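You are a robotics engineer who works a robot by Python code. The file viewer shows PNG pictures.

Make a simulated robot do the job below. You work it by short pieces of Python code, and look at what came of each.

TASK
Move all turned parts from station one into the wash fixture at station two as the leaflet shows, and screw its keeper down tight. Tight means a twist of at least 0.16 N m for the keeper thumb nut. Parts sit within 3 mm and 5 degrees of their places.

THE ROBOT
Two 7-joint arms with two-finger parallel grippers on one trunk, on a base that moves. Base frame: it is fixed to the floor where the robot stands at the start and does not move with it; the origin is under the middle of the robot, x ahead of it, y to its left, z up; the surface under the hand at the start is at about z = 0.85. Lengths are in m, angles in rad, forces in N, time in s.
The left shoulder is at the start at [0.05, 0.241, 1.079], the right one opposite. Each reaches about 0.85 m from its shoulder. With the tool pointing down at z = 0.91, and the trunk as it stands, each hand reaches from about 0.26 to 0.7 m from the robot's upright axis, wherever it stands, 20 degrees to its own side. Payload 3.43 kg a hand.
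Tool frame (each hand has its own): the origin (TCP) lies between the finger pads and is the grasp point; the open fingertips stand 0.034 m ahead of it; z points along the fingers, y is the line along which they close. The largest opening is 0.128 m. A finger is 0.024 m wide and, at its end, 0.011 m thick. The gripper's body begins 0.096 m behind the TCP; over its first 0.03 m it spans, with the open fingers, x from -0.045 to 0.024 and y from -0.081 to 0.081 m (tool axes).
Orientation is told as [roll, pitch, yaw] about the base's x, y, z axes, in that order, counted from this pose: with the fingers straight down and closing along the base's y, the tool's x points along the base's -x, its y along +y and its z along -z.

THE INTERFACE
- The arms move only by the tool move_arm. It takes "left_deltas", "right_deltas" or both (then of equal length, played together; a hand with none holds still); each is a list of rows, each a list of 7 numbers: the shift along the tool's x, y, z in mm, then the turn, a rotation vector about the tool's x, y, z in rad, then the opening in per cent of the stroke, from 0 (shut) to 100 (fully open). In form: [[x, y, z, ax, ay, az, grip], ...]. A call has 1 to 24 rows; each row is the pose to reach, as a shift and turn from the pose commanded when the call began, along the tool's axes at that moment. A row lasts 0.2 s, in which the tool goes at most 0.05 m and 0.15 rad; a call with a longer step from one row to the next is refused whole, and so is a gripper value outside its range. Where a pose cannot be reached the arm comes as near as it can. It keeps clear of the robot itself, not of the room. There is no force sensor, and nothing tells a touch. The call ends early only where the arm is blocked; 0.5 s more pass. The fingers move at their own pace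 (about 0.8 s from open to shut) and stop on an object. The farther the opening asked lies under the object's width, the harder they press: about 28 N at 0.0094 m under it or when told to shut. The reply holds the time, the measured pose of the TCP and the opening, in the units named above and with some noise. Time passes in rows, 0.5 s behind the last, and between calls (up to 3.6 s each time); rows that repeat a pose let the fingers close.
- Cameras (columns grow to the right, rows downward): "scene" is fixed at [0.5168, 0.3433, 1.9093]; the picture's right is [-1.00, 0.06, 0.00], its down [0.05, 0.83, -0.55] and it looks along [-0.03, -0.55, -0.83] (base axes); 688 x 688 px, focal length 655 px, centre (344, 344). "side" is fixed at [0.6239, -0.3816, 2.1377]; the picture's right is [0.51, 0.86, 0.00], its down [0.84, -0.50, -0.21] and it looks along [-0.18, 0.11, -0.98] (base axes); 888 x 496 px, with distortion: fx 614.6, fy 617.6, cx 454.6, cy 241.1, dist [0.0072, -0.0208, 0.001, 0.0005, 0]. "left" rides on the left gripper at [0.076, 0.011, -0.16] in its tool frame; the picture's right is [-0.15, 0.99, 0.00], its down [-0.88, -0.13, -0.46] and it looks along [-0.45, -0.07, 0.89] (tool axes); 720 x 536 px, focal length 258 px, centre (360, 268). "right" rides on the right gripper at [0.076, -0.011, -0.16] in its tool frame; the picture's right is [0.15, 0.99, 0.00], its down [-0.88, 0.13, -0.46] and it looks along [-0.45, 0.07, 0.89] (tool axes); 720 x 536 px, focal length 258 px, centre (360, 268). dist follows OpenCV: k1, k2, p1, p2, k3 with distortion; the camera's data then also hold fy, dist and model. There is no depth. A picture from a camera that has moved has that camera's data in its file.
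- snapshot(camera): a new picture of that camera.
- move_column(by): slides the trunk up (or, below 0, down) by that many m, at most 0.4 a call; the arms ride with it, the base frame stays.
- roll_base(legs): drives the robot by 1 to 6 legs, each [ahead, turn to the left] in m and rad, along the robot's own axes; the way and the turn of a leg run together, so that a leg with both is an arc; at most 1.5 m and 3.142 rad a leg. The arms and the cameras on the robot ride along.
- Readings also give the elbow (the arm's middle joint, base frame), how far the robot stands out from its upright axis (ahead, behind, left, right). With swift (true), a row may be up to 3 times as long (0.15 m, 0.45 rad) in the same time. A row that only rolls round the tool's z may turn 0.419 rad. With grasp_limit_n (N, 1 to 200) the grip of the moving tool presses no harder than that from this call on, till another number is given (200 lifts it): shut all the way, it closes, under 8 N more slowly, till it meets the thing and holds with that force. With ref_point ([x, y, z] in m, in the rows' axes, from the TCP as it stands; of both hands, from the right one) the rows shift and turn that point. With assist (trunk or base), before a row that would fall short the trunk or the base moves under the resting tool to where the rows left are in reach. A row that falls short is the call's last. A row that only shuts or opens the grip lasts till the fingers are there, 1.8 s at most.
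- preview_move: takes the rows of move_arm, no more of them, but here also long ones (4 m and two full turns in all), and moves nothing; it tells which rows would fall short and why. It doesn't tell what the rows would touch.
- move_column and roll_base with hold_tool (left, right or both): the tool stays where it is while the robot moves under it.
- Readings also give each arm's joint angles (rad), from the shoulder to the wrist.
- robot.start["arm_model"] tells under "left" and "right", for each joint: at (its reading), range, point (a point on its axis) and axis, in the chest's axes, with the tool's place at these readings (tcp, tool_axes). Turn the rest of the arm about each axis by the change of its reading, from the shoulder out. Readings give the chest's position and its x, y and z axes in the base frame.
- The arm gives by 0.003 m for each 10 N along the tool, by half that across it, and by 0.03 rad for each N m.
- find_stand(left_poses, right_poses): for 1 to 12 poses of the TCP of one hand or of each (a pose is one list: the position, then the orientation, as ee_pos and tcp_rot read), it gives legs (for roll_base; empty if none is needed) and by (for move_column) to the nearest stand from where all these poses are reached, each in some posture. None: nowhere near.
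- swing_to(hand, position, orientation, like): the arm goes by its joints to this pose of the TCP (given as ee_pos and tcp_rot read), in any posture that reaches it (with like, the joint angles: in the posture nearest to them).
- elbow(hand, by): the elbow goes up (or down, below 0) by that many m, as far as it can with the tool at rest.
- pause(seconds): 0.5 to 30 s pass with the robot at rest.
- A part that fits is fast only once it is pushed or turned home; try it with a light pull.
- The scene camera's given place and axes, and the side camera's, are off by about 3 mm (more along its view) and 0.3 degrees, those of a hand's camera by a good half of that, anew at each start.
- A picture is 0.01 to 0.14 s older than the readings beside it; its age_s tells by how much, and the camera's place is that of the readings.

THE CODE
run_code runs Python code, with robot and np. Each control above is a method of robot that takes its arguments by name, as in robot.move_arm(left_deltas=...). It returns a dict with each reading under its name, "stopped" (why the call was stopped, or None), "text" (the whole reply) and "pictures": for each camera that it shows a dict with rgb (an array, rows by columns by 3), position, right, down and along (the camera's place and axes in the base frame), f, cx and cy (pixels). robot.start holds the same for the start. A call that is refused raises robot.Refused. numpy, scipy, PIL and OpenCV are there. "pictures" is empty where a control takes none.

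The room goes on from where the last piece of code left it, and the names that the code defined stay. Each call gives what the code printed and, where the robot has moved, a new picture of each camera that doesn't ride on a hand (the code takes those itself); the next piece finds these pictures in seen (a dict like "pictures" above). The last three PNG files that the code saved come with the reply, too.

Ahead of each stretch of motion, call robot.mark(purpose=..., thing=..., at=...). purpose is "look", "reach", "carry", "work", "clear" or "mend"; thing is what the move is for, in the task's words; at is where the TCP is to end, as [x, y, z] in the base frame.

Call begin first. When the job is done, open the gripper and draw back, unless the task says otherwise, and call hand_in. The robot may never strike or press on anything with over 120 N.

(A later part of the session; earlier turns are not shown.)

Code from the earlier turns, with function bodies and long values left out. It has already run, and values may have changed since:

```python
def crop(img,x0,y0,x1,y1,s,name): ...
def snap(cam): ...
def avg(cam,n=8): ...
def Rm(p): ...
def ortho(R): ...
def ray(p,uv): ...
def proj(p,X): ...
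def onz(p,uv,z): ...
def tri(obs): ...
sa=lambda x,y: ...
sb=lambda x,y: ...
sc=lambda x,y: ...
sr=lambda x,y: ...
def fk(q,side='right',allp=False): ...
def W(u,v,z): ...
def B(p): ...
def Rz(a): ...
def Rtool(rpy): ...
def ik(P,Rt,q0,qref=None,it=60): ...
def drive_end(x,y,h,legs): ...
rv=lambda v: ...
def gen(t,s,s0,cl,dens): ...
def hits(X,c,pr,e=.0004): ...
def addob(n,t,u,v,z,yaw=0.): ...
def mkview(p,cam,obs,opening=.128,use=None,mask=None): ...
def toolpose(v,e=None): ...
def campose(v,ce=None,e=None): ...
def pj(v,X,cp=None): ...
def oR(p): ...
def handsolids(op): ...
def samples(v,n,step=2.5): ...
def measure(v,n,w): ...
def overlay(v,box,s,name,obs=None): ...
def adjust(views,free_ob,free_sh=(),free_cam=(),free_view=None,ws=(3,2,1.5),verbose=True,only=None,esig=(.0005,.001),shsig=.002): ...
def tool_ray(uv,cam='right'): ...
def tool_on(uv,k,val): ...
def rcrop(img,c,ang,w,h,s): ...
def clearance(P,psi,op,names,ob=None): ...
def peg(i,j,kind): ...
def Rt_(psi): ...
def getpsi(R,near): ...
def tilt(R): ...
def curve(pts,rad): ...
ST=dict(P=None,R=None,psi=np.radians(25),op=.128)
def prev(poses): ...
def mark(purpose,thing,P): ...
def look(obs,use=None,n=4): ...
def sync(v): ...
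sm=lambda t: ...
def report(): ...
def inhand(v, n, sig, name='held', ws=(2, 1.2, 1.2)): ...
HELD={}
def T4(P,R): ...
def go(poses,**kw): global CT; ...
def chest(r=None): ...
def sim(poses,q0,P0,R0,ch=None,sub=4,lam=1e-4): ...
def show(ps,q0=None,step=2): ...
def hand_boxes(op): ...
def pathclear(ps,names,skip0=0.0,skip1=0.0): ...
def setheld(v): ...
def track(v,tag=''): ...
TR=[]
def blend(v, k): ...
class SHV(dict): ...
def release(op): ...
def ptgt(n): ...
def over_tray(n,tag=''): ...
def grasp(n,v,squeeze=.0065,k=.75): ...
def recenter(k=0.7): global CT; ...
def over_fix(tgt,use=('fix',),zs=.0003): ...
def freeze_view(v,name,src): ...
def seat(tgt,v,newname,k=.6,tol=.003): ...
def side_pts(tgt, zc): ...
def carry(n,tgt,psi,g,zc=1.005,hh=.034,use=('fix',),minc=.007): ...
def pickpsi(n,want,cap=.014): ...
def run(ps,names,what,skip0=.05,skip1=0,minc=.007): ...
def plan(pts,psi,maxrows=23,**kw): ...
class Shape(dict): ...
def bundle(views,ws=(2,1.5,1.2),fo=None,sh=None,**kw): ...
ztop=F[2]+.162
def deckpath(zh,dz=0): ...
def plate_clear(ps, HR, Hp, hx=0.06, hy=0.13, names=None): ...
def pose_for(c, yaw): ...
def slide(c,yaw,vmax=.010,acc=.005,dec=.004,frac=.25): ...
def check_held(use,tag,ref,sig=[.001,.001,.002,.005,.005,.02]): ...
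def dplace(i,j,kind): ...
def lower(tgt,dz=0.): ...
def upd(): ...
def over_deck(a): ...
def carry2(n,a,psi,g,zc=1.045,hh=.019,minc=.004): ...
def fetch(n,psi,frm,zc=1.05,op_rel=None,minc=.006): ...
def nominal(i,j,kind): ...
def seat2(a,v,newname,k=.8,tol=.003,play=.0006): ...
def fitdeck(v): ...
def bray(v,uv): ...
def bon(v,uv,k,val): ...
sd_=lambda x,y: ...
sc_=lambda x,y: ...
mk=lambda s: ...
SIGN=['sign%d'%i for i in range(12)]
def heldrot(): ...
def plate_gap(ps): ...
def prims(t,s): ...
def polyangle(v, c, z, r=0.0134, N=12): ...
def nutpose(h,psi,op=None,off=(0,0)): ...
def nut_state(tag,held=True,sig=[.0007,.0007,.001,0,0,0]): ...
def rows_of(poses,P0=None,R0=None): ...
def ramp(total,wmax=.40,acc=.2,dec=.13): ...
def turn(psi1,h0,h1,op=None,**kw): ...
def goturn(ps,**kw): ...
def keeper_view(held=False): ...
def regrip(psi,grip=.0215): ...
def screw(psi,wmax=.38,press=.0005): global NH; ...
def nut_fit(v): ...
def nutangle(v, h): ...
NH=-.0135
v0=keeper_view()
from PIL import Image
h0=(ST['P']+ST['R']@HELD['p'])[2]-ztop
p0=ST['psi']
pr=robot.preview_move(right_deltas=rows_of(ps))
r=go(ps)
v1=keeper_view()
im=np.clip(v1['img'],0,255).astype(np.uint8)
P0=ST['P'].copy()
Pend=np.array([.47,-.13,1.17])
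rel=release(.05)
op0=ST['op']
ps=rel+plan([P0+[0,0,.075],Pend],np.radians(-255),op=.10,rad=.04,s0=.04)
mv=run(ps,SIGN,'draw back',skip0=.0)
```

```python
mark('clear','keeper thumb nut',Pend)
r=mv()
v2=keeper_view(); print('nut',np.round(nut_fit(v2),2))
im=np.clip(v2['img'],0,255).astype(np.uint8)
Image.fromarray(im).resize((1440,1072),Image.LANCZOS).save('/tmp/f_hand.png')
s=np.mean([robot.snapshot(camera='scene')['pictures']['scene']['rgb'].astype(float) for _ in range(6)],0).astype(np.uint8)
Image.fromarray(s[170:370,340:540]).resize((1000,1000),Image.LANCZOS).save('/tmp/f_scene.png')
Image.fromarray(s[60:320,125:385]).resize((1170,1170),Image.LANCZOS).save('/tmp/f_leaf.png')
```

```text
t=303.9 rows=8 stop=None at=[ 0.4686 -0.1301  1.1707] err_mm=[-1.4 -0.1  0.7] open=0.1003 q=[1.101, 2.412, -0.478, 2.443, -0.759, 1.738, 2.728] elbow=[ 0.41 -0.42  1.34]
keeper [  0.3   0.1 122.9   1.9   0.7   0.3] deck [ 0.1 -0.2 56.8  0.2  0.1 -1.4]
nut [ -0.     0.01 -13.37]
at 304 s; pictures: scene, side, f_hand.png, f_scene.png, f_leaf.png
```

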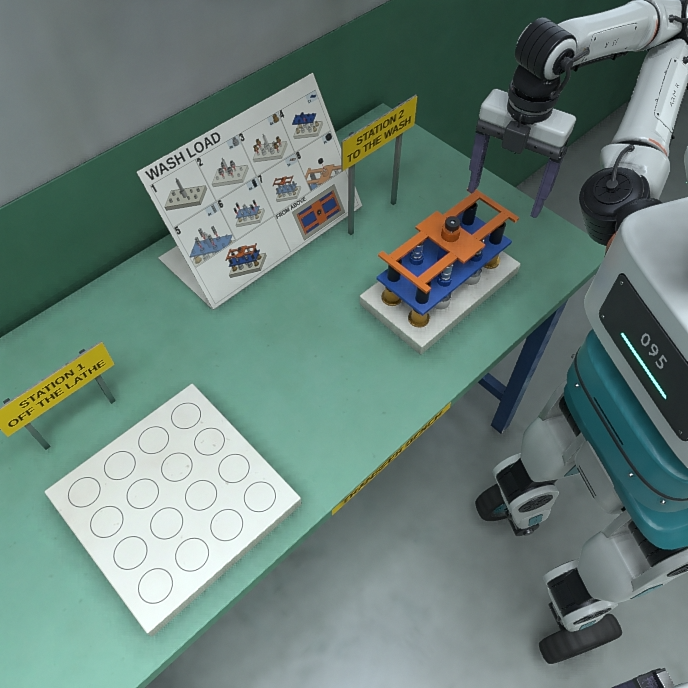

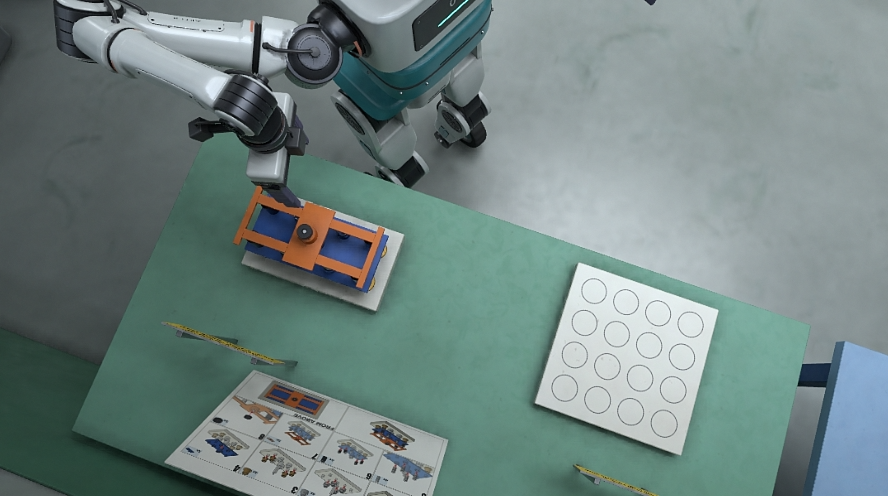

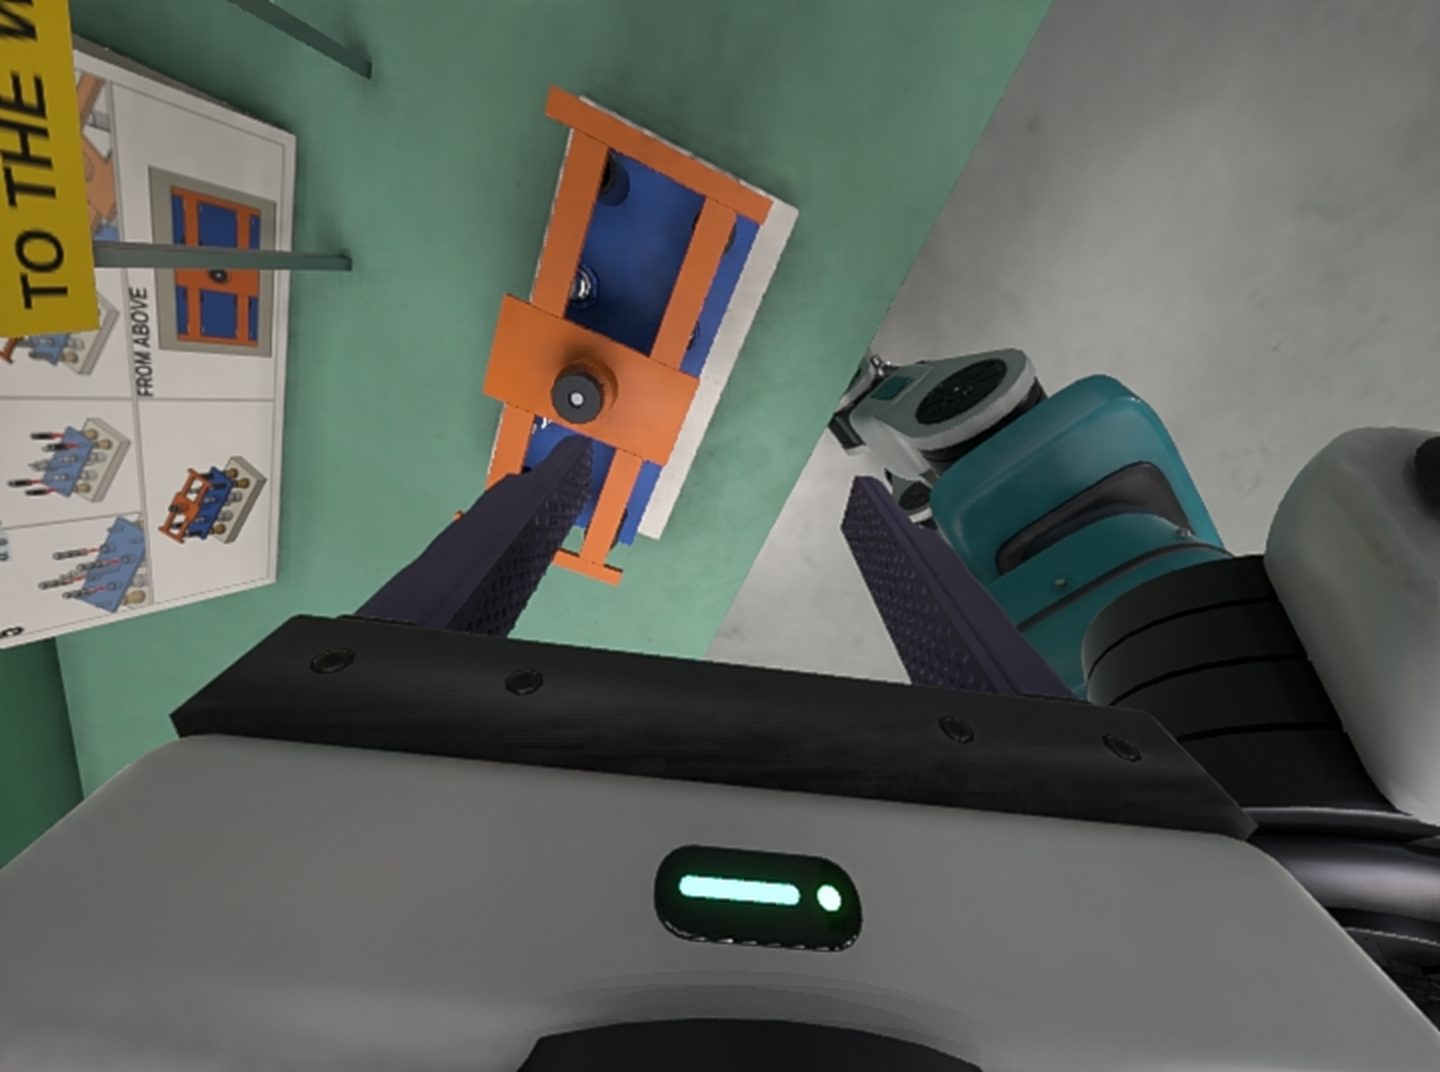

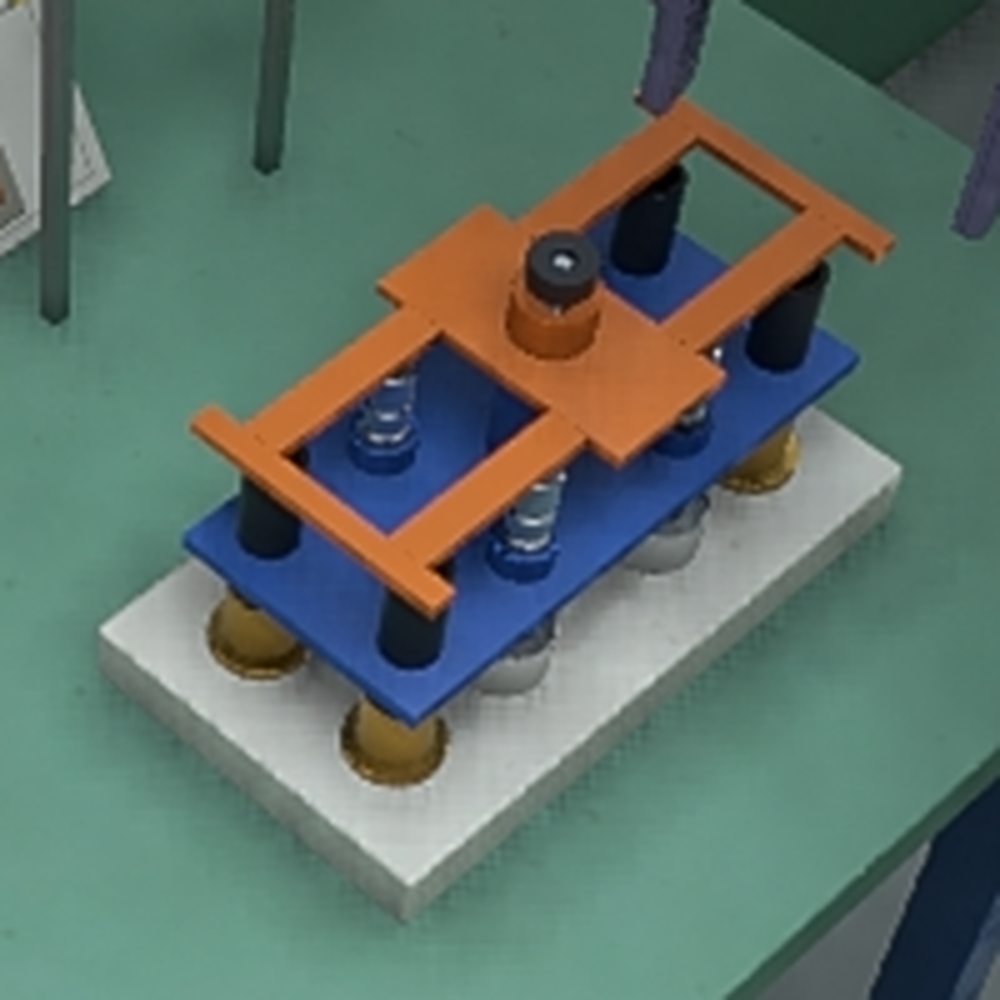

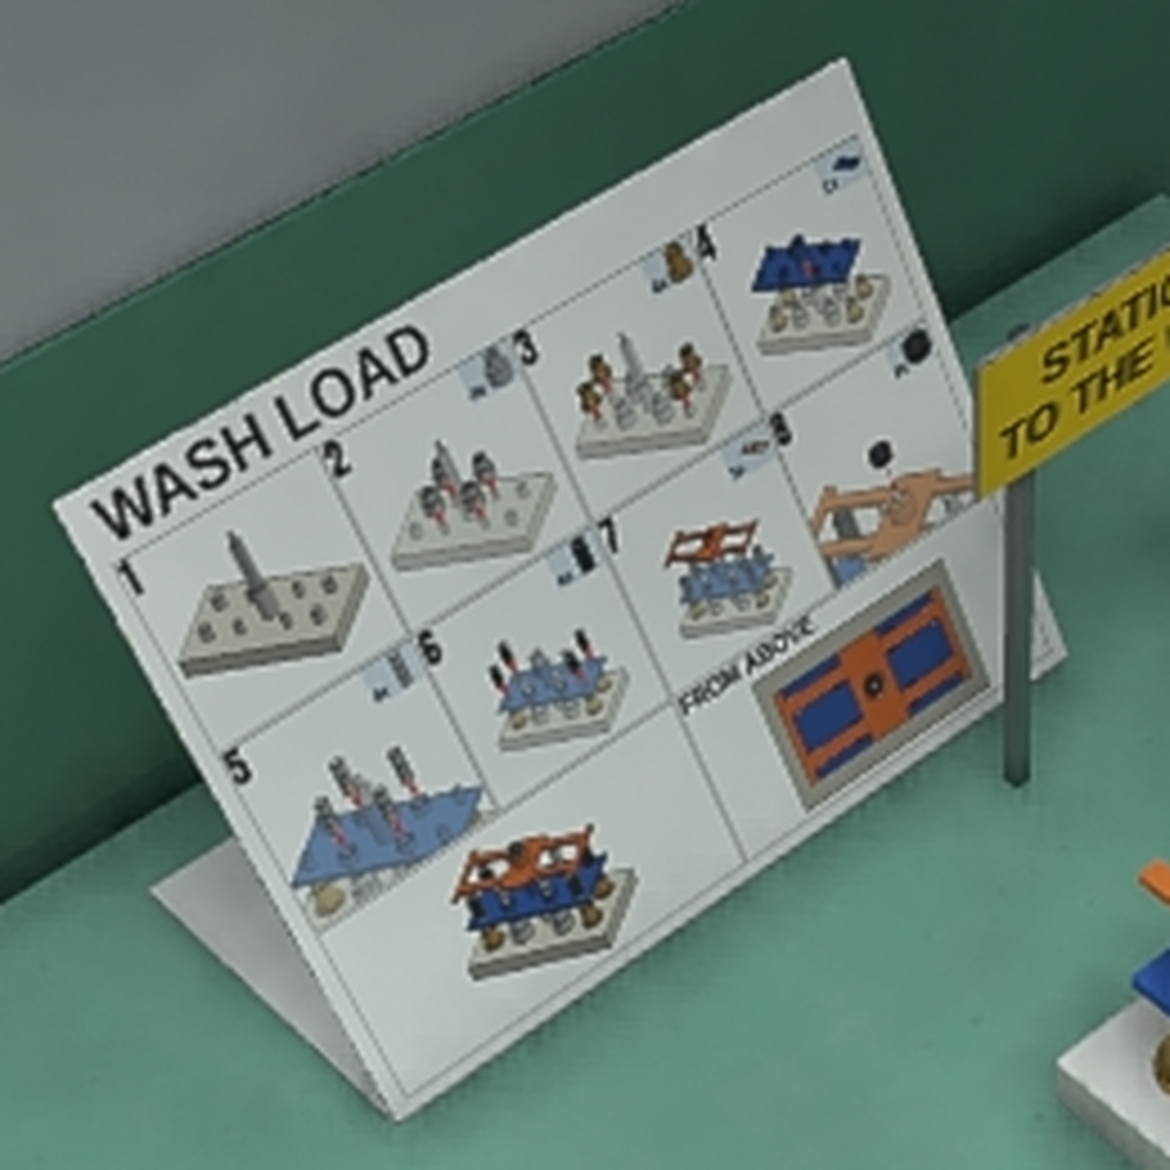

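Request:
hand_in()

```text
Handed in.
```

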